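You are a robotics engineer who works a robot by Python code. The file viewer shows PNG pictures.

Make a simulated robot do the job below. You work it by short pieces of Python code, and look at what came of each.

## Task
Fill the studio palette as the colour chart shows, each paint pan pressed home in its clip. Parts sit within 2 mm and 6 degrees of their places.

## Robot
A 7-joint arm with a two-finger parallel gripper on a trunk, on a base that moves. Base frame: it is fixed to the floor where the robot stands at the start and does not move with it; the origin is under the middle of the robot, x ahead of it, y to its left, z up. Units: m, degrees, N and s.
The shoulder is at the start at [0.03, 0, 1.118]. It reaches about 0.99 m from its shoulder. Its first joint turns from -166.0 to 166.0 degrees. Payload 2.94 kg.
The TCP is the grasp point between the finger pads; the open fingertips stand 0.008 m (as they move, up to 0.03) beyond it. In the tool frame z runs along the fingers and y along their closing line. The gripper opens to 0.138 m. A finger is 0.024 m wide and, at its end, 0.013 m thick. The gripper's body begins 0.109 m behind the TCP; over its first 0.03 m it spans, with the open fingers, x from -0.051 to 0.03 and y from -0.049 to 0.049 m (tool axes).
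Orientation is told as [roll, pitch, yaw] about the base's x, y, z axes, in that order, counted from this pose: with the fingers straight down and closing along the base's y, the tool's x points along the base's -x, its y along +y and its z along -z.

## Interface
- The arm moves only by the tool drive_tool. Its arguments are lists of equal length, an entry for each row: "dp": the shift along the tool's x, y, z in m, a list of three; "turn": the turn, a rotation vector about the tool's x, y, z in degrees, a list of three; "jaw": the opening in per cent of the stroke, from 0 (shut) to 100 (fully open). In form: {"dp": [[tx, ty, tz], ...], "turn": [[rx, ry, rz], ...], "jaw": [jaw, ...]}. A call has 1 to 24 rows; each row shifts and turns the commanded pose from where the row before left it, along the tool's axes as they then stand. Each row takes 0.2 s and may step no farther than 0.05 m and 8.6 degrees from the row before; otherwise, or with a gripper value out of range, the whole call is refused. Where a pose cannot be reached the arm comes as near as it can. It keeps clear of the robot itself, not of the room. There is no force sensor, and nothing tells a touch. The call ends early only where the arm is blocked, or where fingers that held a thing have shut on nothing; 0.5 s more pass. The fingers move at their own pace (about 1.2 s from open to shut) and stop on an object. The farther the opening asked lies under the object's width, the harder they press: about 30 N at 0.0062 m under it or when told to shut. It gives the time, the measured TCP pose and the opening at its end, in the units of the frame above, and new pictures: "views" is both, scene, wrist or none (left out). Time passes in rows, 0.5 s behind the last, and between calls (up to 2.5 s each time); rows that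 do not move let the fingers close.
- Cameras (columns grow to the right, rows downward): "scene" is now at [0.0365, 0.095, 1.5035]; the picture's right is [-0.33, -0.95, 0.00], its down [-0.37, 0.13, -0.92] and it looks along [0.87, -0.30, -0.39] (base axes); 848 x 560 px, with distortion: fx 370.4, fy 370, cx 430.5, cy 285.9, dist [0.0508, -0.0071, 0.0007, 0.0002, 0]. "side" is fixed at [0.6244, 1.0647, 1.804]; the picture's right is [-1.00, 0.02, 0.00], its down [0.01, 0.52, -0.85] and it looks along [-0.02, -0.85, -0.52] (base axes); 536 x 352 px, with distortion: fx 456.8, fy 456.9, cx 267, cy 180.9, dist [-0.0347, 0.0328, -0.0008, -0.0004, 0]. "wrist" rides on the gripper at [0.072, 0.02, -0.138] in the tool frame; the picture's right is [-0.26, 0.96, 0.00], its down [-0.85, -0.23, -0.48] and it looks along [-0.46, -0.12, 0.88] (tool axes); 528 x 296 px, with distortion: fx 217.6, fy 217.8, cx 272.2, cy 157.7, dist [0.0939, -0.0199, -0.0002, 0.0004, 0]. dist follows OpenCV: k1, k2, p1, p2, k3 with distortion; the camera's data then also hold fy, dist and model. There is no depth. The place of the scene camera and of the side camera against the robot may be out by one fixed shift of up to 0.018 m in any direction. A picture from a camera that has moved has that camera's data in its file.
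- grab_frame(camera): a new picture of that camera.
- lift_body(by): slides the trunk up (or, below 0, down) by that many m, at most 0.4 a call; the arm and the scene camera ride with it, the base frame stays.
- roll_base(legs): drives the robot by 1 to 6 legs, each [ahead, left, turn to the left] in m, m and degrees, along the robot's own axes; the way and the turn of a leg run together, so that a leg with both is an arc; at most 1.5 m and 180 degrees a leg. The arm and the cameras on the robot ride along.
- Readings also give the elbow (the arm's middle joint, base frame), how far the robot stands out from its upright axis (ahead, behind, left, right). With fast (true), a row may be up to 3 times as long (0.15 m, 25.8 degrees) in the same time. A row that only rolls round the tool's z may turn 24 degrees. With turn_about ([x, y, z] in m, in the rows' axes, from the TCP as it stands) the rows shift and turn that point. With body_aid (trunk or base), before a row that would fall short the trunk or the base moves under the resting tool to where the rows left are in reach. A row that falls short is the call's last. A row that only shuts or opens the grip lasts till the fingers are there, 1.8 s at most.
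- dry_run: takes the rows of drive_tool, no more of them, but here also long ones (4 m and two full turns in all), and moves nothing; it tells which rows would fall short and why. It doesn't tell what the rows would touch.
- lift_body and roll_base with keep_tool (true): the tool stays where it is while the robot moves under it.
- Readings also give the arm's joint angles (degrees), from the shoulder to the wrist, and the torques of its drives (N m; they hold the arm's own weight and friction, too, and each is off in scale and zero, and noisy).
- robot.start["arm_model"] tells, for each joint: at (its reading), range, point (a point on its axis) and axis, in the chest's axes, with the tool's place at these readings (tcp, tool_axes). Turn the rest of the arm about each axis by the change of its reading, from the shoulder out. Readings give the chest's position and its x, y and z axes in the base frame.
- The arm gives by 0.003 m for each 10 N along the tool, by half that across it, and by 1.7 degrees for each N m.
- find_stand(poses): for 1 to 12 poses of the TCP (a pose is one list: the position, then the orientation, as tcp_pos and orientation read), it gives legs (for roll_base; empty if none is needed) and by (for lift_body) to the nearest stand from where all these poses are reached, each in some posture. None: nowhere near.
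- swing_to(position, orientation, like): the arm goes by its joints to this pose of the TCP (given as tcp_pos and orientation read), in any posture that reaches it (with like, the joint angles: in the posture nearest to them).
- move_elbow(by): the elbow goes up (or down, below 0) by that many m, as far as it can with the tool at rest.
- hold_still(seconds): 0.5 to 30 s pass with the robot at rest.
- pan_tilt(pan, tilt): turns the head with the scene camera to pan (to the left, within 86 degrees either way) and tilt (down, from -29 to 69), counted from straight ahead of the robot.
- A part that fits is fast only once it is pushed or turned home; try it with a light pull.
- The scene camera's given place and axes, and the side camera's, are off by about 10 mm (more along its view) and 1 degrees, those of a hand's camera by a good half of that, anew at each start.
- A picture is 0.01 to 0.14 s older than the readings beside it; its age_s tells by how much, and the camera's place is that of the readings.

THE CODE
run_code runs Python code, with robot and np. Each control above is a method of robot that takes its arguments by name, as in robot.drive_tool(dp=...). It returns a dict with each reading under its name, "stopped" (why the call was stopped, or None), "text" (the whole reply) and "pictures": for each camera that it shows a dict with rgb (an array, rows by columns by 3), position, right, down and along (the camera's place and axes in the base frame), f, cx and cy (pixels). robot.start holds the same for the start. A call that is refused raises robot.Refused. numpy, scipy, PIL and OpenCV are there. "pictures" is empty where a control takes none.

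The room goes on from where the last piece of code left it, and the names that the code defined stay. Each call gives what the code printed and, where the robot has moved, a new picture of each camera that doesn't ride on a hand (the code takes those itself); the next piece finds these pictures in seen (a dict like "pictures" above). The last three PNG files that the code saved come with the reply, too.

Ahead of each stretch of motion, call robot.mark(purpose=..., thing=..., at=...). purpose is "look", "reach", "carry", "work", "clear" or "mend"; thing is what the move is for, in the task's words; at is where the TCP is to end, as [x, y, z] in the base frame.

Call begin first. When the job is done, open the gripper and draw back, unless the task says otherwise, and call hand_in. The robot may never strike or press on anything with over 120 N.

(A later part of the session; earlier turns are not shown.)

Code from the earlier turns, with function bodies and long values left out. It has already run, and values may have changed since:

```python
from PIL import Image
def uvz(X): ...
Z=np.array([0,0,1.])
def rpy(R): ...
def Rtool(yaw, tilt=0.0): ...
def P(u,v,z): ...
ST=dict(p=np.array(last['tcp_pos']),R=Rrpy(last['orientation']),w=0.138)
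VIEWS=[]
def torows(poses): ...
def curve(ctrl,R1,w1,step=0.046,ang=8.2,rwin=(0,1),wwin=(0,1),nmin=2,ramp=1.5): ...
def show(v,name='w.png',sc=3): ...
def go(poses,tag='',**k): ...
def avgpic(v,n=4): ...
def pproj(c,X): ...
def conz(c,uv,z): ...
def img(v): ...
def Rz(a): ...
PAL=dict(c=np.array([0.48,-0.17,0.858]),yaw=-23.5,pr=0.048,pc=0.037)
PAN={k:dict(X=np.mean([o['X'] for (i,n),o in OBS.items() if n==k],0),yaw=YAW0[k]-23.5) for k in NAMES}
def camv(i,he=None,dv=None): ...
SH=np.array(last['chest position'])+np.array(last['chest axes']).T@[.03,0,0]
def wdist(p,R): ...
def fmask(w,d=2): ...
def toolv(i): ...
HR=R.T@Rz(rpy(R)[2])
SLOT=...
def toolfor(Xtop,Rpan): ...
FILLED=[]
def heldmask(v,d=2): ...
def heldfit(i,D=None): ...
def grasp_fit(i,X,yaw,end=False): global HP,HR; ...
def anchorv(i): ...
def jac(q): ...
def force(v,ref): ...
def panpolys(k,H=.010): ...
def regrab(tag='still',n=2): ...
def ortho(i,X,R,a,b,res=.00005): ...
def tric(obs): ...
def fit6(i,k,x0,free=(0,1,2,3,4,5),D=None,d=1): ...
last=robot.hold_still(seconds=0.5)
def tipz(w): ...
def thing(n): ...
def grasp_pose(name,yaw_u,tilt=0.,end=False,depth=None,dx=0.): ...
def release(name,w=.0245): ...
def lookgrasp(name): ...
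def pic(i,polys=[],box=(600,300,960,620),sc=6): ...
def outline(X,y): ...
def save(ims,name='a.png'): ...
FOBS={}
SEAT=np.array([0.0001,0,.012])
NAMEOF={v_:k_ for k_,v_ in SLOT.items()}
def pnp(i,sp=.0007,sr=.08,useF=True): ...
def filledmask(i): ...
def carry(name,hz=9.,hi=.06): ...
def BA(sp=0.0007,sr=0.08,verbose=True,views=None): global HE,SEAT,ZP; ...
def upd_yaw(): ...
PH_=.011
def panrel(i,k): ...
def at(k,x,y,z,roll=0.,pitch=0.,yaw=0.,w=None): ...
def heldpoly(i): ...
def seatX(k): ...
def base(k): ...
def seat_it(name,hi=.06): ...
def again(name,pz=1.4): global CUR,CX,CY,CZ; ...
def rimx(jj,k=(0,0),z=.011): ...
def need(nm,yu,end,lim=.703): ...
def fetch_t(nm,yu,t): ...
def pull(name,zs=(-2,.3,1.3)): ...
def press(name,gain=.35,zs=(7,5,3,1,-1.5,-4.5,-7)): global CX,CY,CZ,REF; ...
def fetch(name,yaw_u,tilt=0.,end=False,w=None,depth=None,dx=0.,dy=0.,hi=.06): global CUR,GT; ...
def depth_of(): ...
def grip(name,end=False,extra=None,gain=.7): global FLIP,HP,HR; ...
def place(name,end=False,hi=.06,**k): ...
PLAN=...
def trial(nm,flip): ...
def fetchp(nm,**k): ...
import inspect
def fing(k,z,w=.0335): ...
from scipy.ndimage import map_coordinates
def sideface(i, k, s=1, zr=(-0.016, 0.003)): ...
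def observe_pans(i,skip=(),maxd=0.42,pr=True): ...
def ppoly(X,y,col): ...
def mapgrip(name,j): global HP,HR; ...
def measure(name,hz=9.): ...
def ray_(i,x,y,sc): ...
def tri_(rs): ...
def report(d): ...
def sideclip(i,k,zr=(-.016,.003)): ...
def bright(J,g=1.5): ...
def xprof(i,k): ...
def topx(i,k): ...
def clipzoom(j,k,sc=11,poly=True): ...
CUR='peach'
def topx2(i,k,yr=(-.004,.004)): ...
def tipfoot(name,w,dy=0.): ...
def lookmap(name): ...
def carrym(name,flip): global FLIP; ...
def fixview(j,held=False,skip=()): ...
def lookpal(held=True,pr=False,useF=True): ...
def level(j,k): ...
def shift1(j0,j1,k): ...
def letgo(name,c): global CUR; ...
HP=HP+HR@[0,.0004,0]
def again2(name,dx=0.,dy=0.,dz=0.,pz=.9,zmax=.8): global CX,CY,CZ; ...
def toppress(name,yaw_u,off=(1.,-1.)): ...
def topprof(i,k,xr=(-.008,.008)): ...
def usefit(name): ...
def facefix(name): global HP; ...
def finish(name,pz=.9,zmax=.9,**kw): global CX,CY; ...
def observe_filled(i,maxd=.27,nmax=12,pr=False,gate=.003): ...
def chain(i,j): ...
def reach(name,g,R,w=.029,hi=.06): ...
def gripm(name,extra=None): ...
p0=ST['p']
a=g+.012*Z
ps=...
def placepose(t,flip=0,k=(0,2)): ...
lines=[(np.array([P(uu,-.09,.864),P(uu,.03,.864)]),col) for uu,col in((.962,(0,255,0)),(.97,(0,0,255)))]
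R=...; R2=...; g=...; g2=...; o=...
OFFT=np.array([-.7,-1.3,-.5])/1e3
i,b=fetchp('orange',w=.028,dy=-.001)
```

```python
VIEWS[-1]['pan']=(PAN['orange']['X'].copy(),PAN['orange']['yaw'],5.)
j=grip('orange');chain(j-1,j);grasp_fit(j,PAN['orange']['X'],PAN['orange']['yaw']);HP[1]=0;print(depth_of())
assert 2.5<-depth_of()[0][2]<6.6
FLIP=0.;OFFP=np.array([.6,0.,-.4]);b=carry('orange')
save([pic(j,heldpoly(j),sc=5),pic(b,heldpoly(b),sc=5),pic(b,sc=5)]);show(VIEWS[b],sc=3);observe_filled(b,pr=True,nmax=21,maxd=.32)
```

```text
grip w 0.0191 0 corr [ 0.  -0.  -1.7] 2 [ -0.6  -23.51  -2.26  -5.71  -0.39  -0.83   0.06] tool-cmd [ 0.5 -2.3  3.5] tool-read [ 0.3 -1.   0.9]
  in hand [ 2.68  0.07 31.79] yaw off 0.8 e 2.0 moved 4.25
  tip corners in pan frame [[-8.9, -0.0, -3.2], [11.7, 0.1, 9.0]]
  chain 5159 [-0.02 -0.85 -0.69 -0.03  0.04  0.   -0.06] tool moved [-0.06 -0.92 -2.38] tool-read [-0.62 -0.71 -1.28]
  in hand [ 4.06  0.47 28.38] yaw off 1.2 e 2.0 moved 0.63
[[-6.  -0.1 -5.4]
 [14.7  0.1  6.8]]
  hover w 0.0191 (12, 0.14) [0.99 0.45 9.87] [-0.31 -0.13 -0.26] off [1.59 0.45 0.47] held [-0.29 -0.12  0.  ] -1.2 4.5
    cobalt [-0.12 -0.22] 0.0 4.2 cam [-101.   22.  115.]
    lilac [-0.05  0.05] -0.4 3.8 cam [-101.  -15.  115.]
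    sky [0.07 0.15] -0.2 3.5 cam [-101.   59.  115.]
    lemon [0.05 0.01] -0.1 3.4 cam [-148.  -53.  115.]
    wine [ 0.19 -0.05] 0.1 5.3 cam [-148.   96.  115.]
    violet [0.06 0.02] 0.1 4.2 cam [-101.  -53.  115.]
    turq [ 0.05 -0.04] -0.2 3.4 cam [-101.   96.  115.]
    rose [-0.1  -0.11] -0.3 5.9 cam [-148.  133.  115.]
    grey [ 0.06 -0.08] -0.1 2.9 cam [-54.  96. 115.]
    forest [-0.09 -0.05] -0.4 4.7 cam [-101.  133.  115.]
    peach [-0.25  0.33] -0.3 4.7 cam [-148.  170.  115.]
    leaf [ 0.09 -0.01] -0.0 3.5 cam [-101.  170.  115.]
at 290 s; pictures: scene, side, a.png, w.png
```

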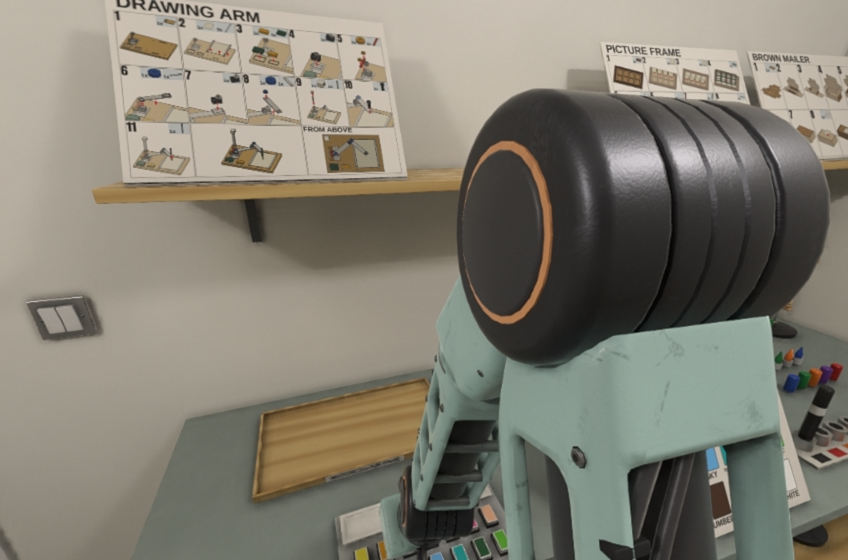

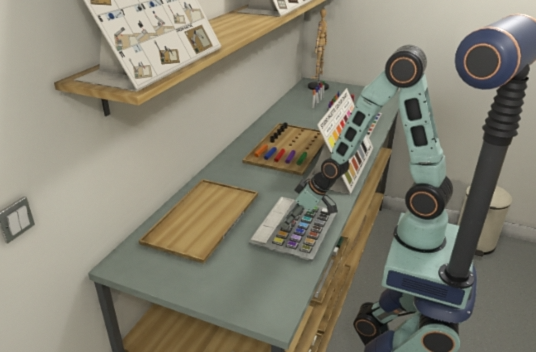

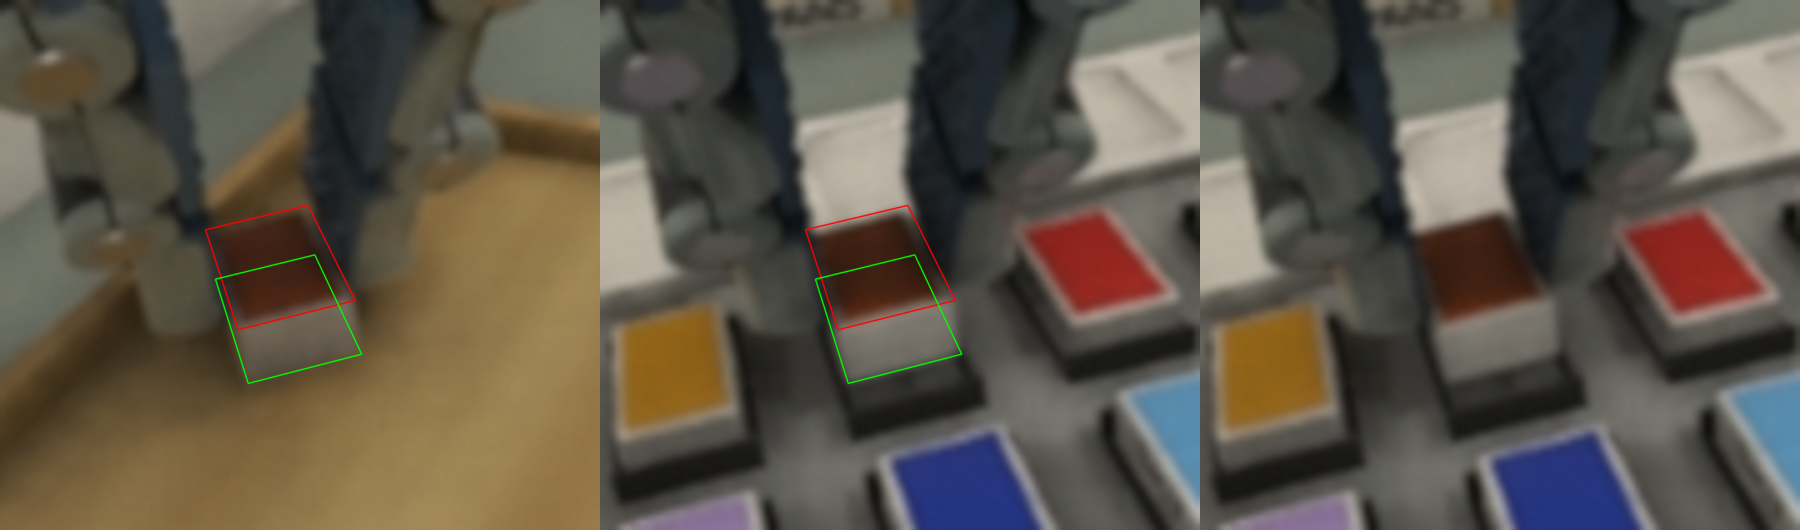

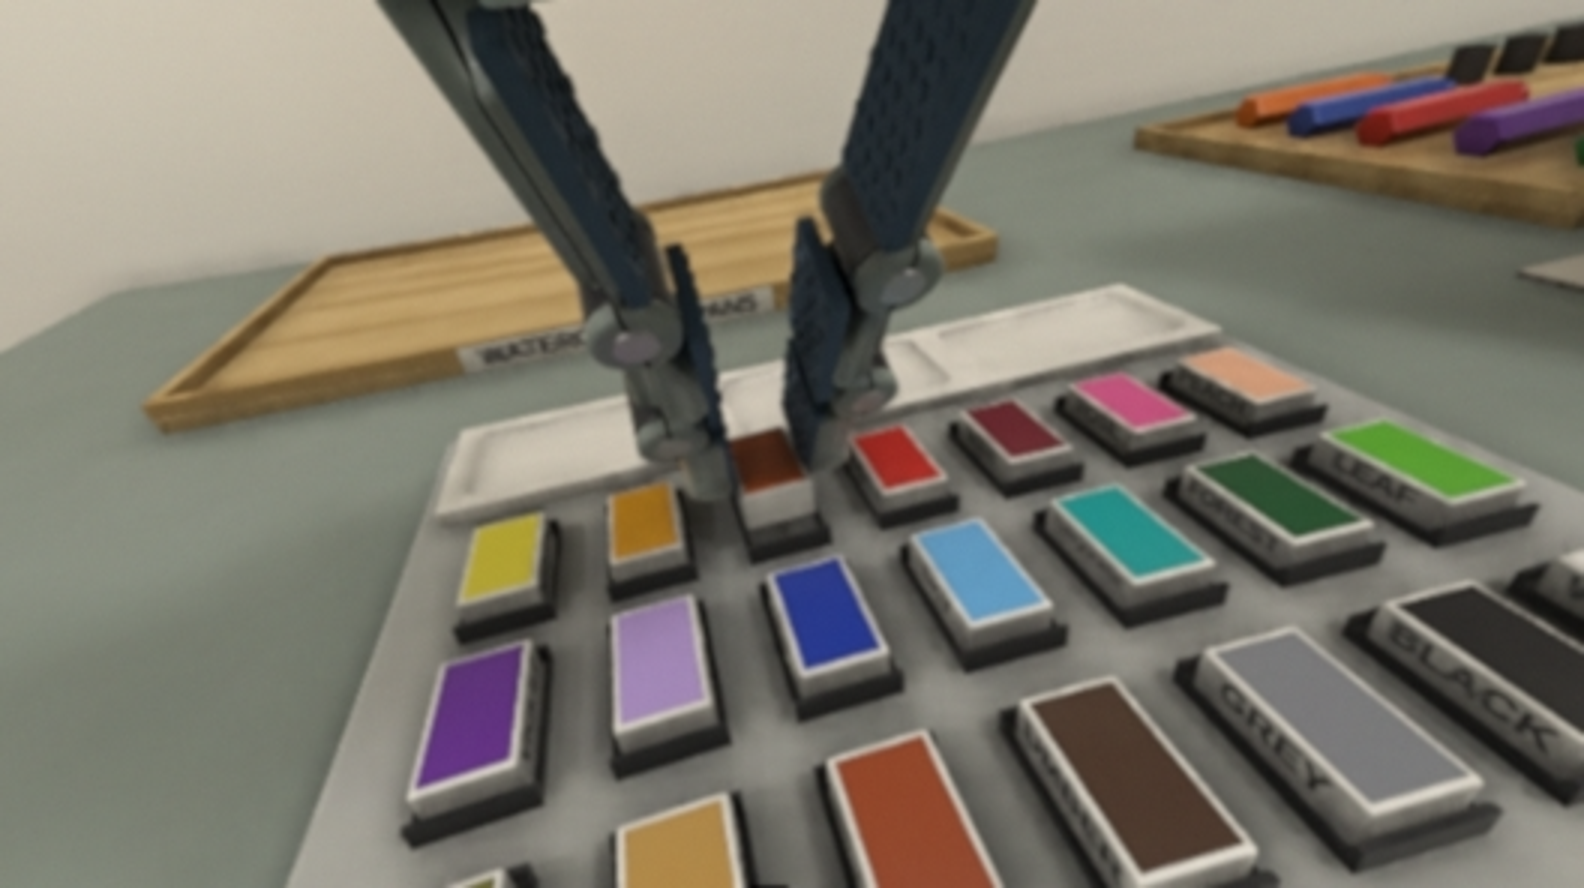

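```python
def endface(i,k=None,zr=(-.016,.003)):
    v=VIEWS[i];c=camv(i);ys=np.linspace(-.007,.007,60);zs=np.linspace(zr[1],zr[0],190);G=np.array([[-.015,y,z] for z in zs for y in ys])
    if k is None: p,R=toolv(i);X=p+(HP+G@HR.T)@R.T
    else: X=base(k)+PH_*Z+G@Rz(PAL['yaw']).T
    q=pproj(c,X);im=img(v);return np.stack([map_coordinates(im[...,ch],[q[:,1],q[:,0]],order=3) for ch in range(3)],-1).reshape(190,60,3).mean(1)
avgpic(VIEWS[b],6)
print(np.round(endface(b)[::10,2]).astype(int));print(np.round(endface(b,(0,3))[::10,2]).astype(int));print(np.round(endface(b,(0,1))[::10,2]).astype(int));print(last['joint angles'])
```

```text
[ 24  44  82 112 118 114 112 111 108 106 104 103 101  91  69  51  47  49  50]
[ 54  86 122 127 104  87  84  82  74  55  36  26  25  25  26  40  63  80  87]
[ 43  69  99 105  90  80  78  76  68  50  31  25  24  23  23  35  57  72  77]
[10.2, 14.3, 9.3, 146.0, 11.1, -10.9, -13.4]
at 290 s; pictures: none, as the robot has not moved
```

```python
def shift2(j0,j1,k):
    ga=np.gradient(endface(j0,k,(-.008,.007)),axis=0);gb=np.gradient(endface(j1,k,(-.008,.007)),axis=0);sl=np.arange(30,110);ds=np.arange(-24,25)
    cc=[(ga[sl]*gb[sl-d_]).sum()/np.linalg.norm(gb[sl-d_]) for d_ in ds];return round(float(ds[np.argmax(cc)]*15/189),2)
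def letgo(name,c):
    global CUR
    k=SLOT[name];end=ST['w']>.02
    v=release(name,.034 if end else .0245);avgpic(v,3);i,n=lookpal(held=False);CUR=None
    r=shift1(c,i,k) if end else shift2(c,i,k)
    print('  let go',v['w'],n,panrel(i,k)[0],'pan rose',r)
    assert r<.5,'rose at release'
    FILLED.append(k);return i
try: d=finish('orange',gain=.7,zmax=1.1,zs=(7,5,3,1,-1.5,-4,-6))
finally: report(len(VIEWS)-1)
for kk in((0,1),(0,2),(0,3)): print(np.round(endface(d,kk)[::10,2]).astype(int))
```

```text
press (12, 0.15) [-0.58 -0.27  0.89] [-0.21 -0.51 -0.35] [-4.5  0.1 18.6] 7.59 cmd [-1.29 -0.46 -0.21]
   [-8.22  7.7  -0.26  0.2 ] 
  pull (12, 0.14) [-0.55 -0.3   0.86] [-0.22 -0.34 -0.35] [ 2.5  1.4 -4. ] 7.63
  let go 0.0245 (12, 0.13) [-0.65 -0.46  2.07] pan rose 0.16
orange holds; t 293.2
180 press orange     read-cmd [1.16 0.64 7.33] tool-cmd [0.51 0.21 7.  ]
181 pull orange      read-cmd [ 1.91  0.5  -0.57] tool-cmd [ 1.27  0.09 -1.  ]
182 release orange   read-cmd [ 1.31 -0.1  -0.77] tool-cmd [ 1.13 -0.09  0.23]
[37 58 87 96 82 72 69 67 60 42 26 22 22 21 20 29 46 62 88]
[ 29  53  84  97  88  78  75  72  65  47  30  24  24  23  24  39  65  84 103]
[ 47  72 106 112  91  77  74  73  66  49  31  24  24  23  25  40  65  85 107]
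at 293 s; pictures: scene, side, a.png
```

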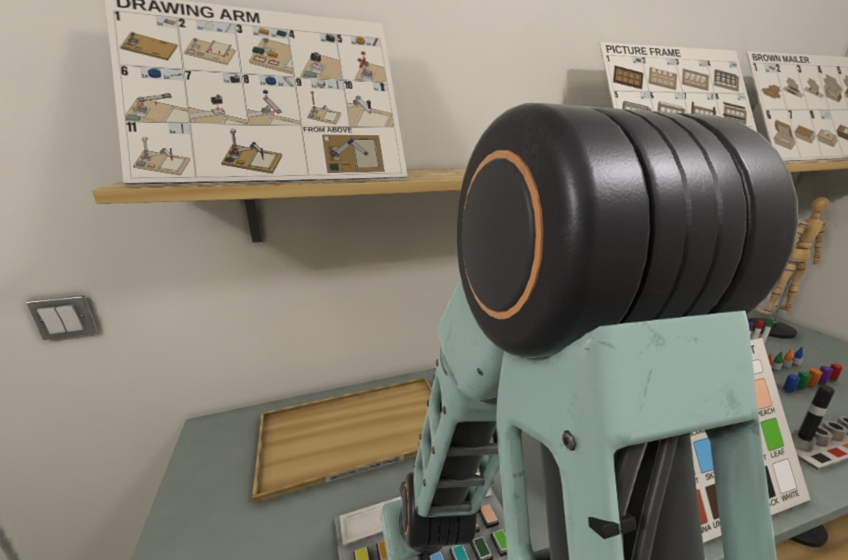

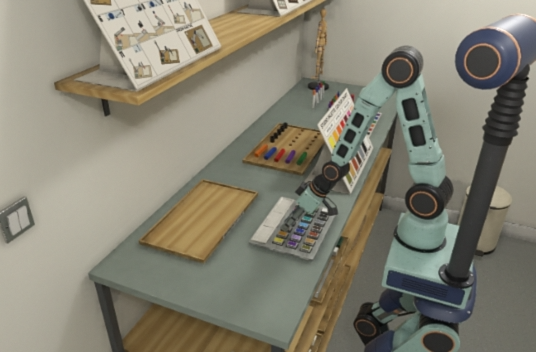

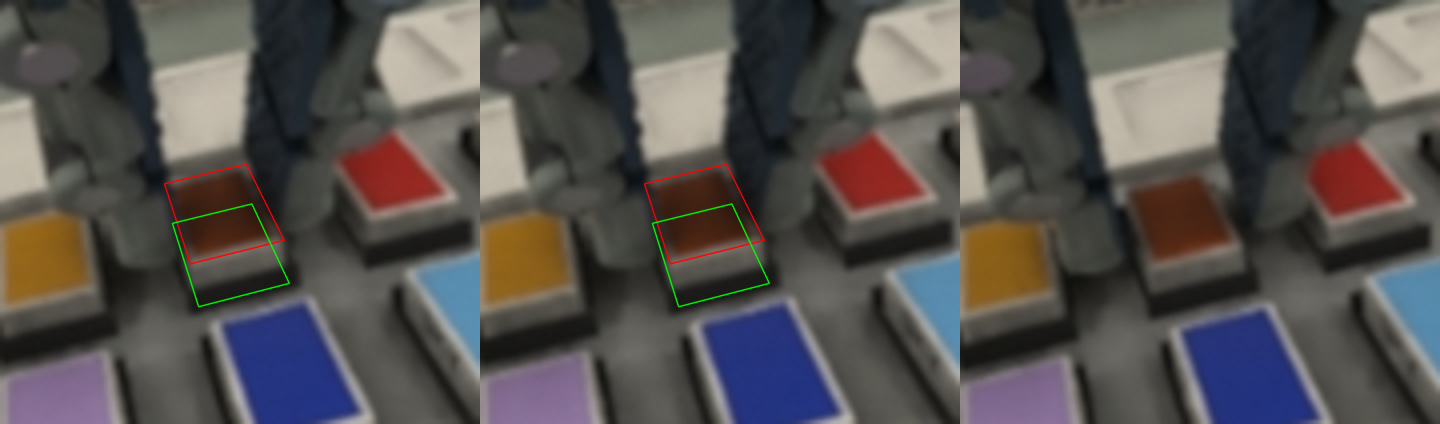

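```python
pe=P(.50,.04,1.03);Re=Rtool(-23.5,5);p0=ST['p']
robot.mark(purpose='clear',thing='studio palette',at=list(pe))
ps=curve([p0+.05*Z,p0+.09*Z,pe],Re,.138,rwin=(.12,1),wwin=(.3,.5),ramp=1.8)
v=go(ps,'clear');avgpic(v,8);i=len(VIEWS)-1;v['occ']=fmask(v['w'])
observe_filled(i,maxd=.5,nmax=21,gate=.006);print(pnp(i));observe_filled(i,maxd=.5,nmax=21,pr=True);show(v,sc=3)
```

```text
[clear] t=295.0 n=6 tcp=[0.4777, -0.161, 1.0309] err_mm=[3.2 1.7 0.9] err_deg=[-0.   0.2 -0.1] w=0.1378 tq=[-0.31, -7.83, 0.55, -7.09, -0.09, -0.06, 0.09]  
(21, 0.35)
    sky [0.01 0.11] -0.1 4.2 cam [-92.  20. 293.]
    cobalt [-0.28 -0.26] 0.3 5.5 cam [-92. -17. 293.]
    turq [-0.02  0.07] 0.1 5.2 cam [-92.  57. 293.]
    umber [ 0.17 -0.06] -0.5 4.9 cam [-45.  20. 293.]
    scarlet [0.08 0.01] -0.3 5.9 cam [-139.   20.  293.]
    sienna [-0.11 -0.14] -0.4 5.4 cam [-45. -17. 293.]
    grey [ 0.05 -0.15] 0.1 4.1 cam [-45.  57. 293.]
    orange [-0.03 -0.1 ] -0.4 5.8 cam [-139.  -17.  293.]
    wine [ 0.   -0.04] -0.3 5.6 cam [-139.   57.  293.]
    lilac [-0.06  0.02] -1.1 4.9 cam [-92. -55. 293.]
    forest [-0.02 -0.02] -0.2 5.0 cam [-92.  94. 293.]
    sand [-0.06 -0.07] 0.4 4.9 cam [-45. -55. 293.]
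    black [ 0.11 -0.11] -0.3 5.3 cam [-45.  94. 293.]
    amber [-0.05  0.11] 0.0 5.2 cam [-139.  -55.  293.]
    rose [-0.06  0.08] 0.2 5.2 cam [-139.   94.  293.]
    violet [-0.2   0.01] 0.3 5.4 cam [-92. -92. 293.]
    leaf [-0.08  0.12] 0.6 5.8 cam [-92. 131. 293.]
    olive [-0.21 -0.04] -0.5 5.6 cam [-45. -92. 293.]
    white [-0.04 -0.07] -0.1 5.2 cam [-45. 131. 293.]
    lemon [-0.11 -0.08] 0.5 4.8 cam [-139.  -92.  293.]
    peach [-0.32  0.18] 0.6 3.9 cam [-139.  131.  293.]
at 295 s; pictures: scene, side, w.png
```

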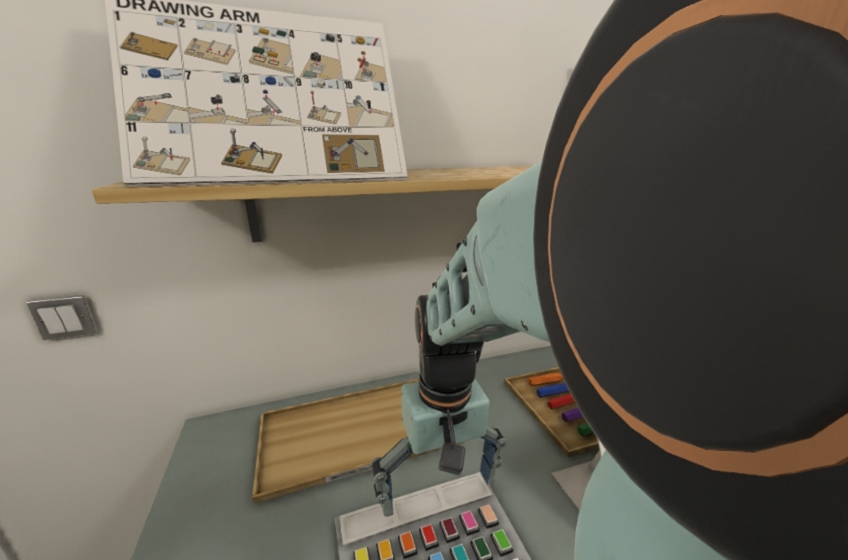

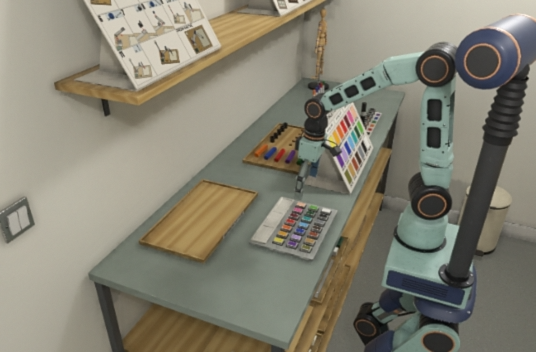

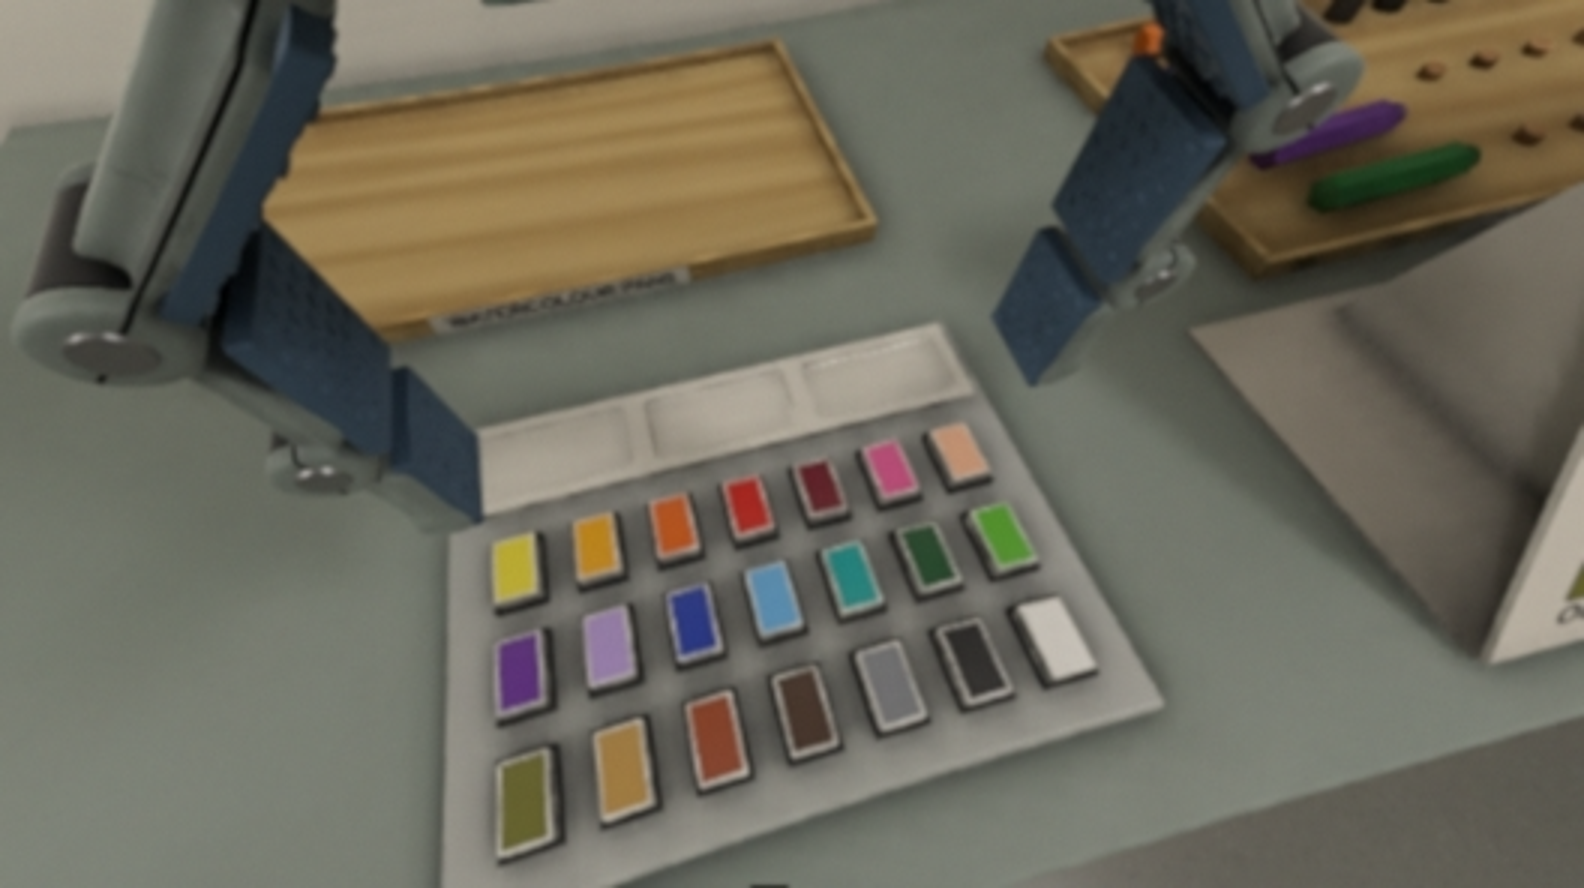

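```python
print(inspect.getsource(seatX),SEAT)
Rp=Rz(PAL['yaw'])
for r_ in range(3):
    row=[]
    for c_ in range(7):
        kk=(r_,c_);nm=NAMEOF[kk];j0=max(j for j,v_ in enumerate(VIEWS) if v_['tag'].endswith(' '+nm));A=[];B=[]
        for (j,k2),o in FOBS.items():
            if k2==kk and j>j0 and j>=149:
                cc=Rp.T@(camv(j)[0]-seatX(kk));X2=conz(camv(j),[o['px']],seatX(kk)[2])[0];A+=list(-cc[:2]/cc[2]);B+=list((Rp.T@(X2-seatX(kk)))[:2]*1e3)
        A=np.array(A);row.append(f'{nm} {A@B/(A@A):+.2f}±{.15/np.sqrt(A@A):.2f}')
    print(' | '.join(row))
c=camv(i);xs=np.linspace(.135,-.08,430);ys=np.linspace(.15,-.15,600);G=np.array([[x_,y_,.011] for x_ in xs for y_ in ys]);q=pproj(c,PAL['c']+G@Rp.T);im=img(VIEWS[i])
J=np.stack([map_coordinates(im[...,ch],[q[:,1],q[:,0]],order=3) for ch in range(3)],-1).reshape(430,600,3)
Image.fromarray(np.clip(J*1.2,0,255).astype(np.uint8)).save('a.png')
Image.fromarray(np.hstack([robot.start['pictures']['side']['rgb'],seen['side']['rgb']])).resize((1608,528)).save('s.png')
```

```text
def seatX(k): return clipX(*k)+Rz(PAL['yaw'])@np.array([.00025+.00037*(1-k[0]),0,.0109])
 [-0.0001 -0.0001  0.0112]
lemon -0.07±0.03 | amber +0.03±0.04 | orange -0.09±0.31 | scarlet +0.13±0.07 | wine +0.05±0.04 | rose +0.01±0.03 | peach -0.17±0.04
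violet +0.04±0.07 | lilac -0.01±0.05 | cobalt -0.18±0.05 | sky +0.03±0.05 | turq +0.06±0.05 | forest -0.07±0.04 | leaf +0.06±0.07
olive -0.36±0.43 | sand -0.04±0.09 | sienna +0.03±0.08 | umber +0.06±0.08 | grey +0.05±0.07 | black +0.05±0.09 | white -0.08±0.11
at 295 s; pictures: a.png, s.png
```

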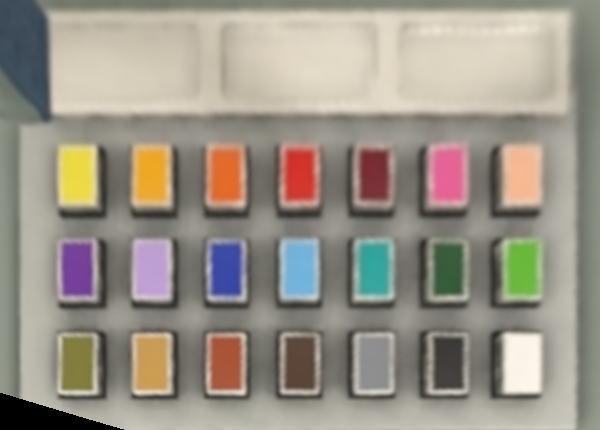

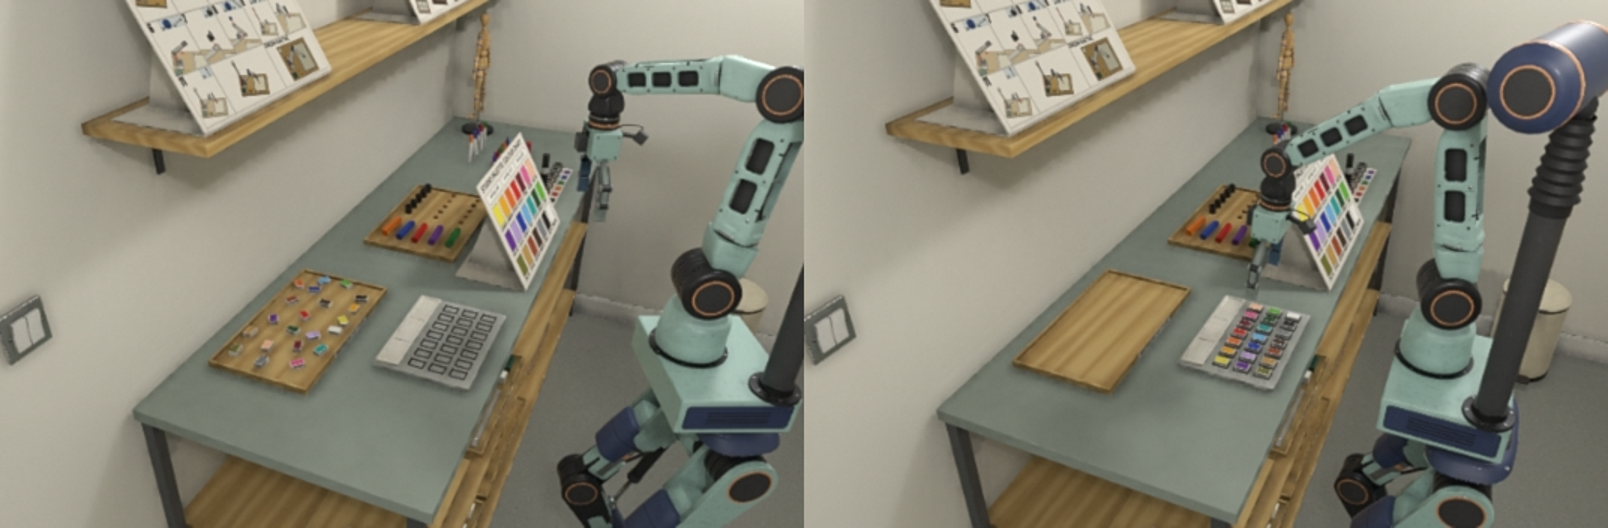

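Request:
hand_in()

```text
Handed in.
```

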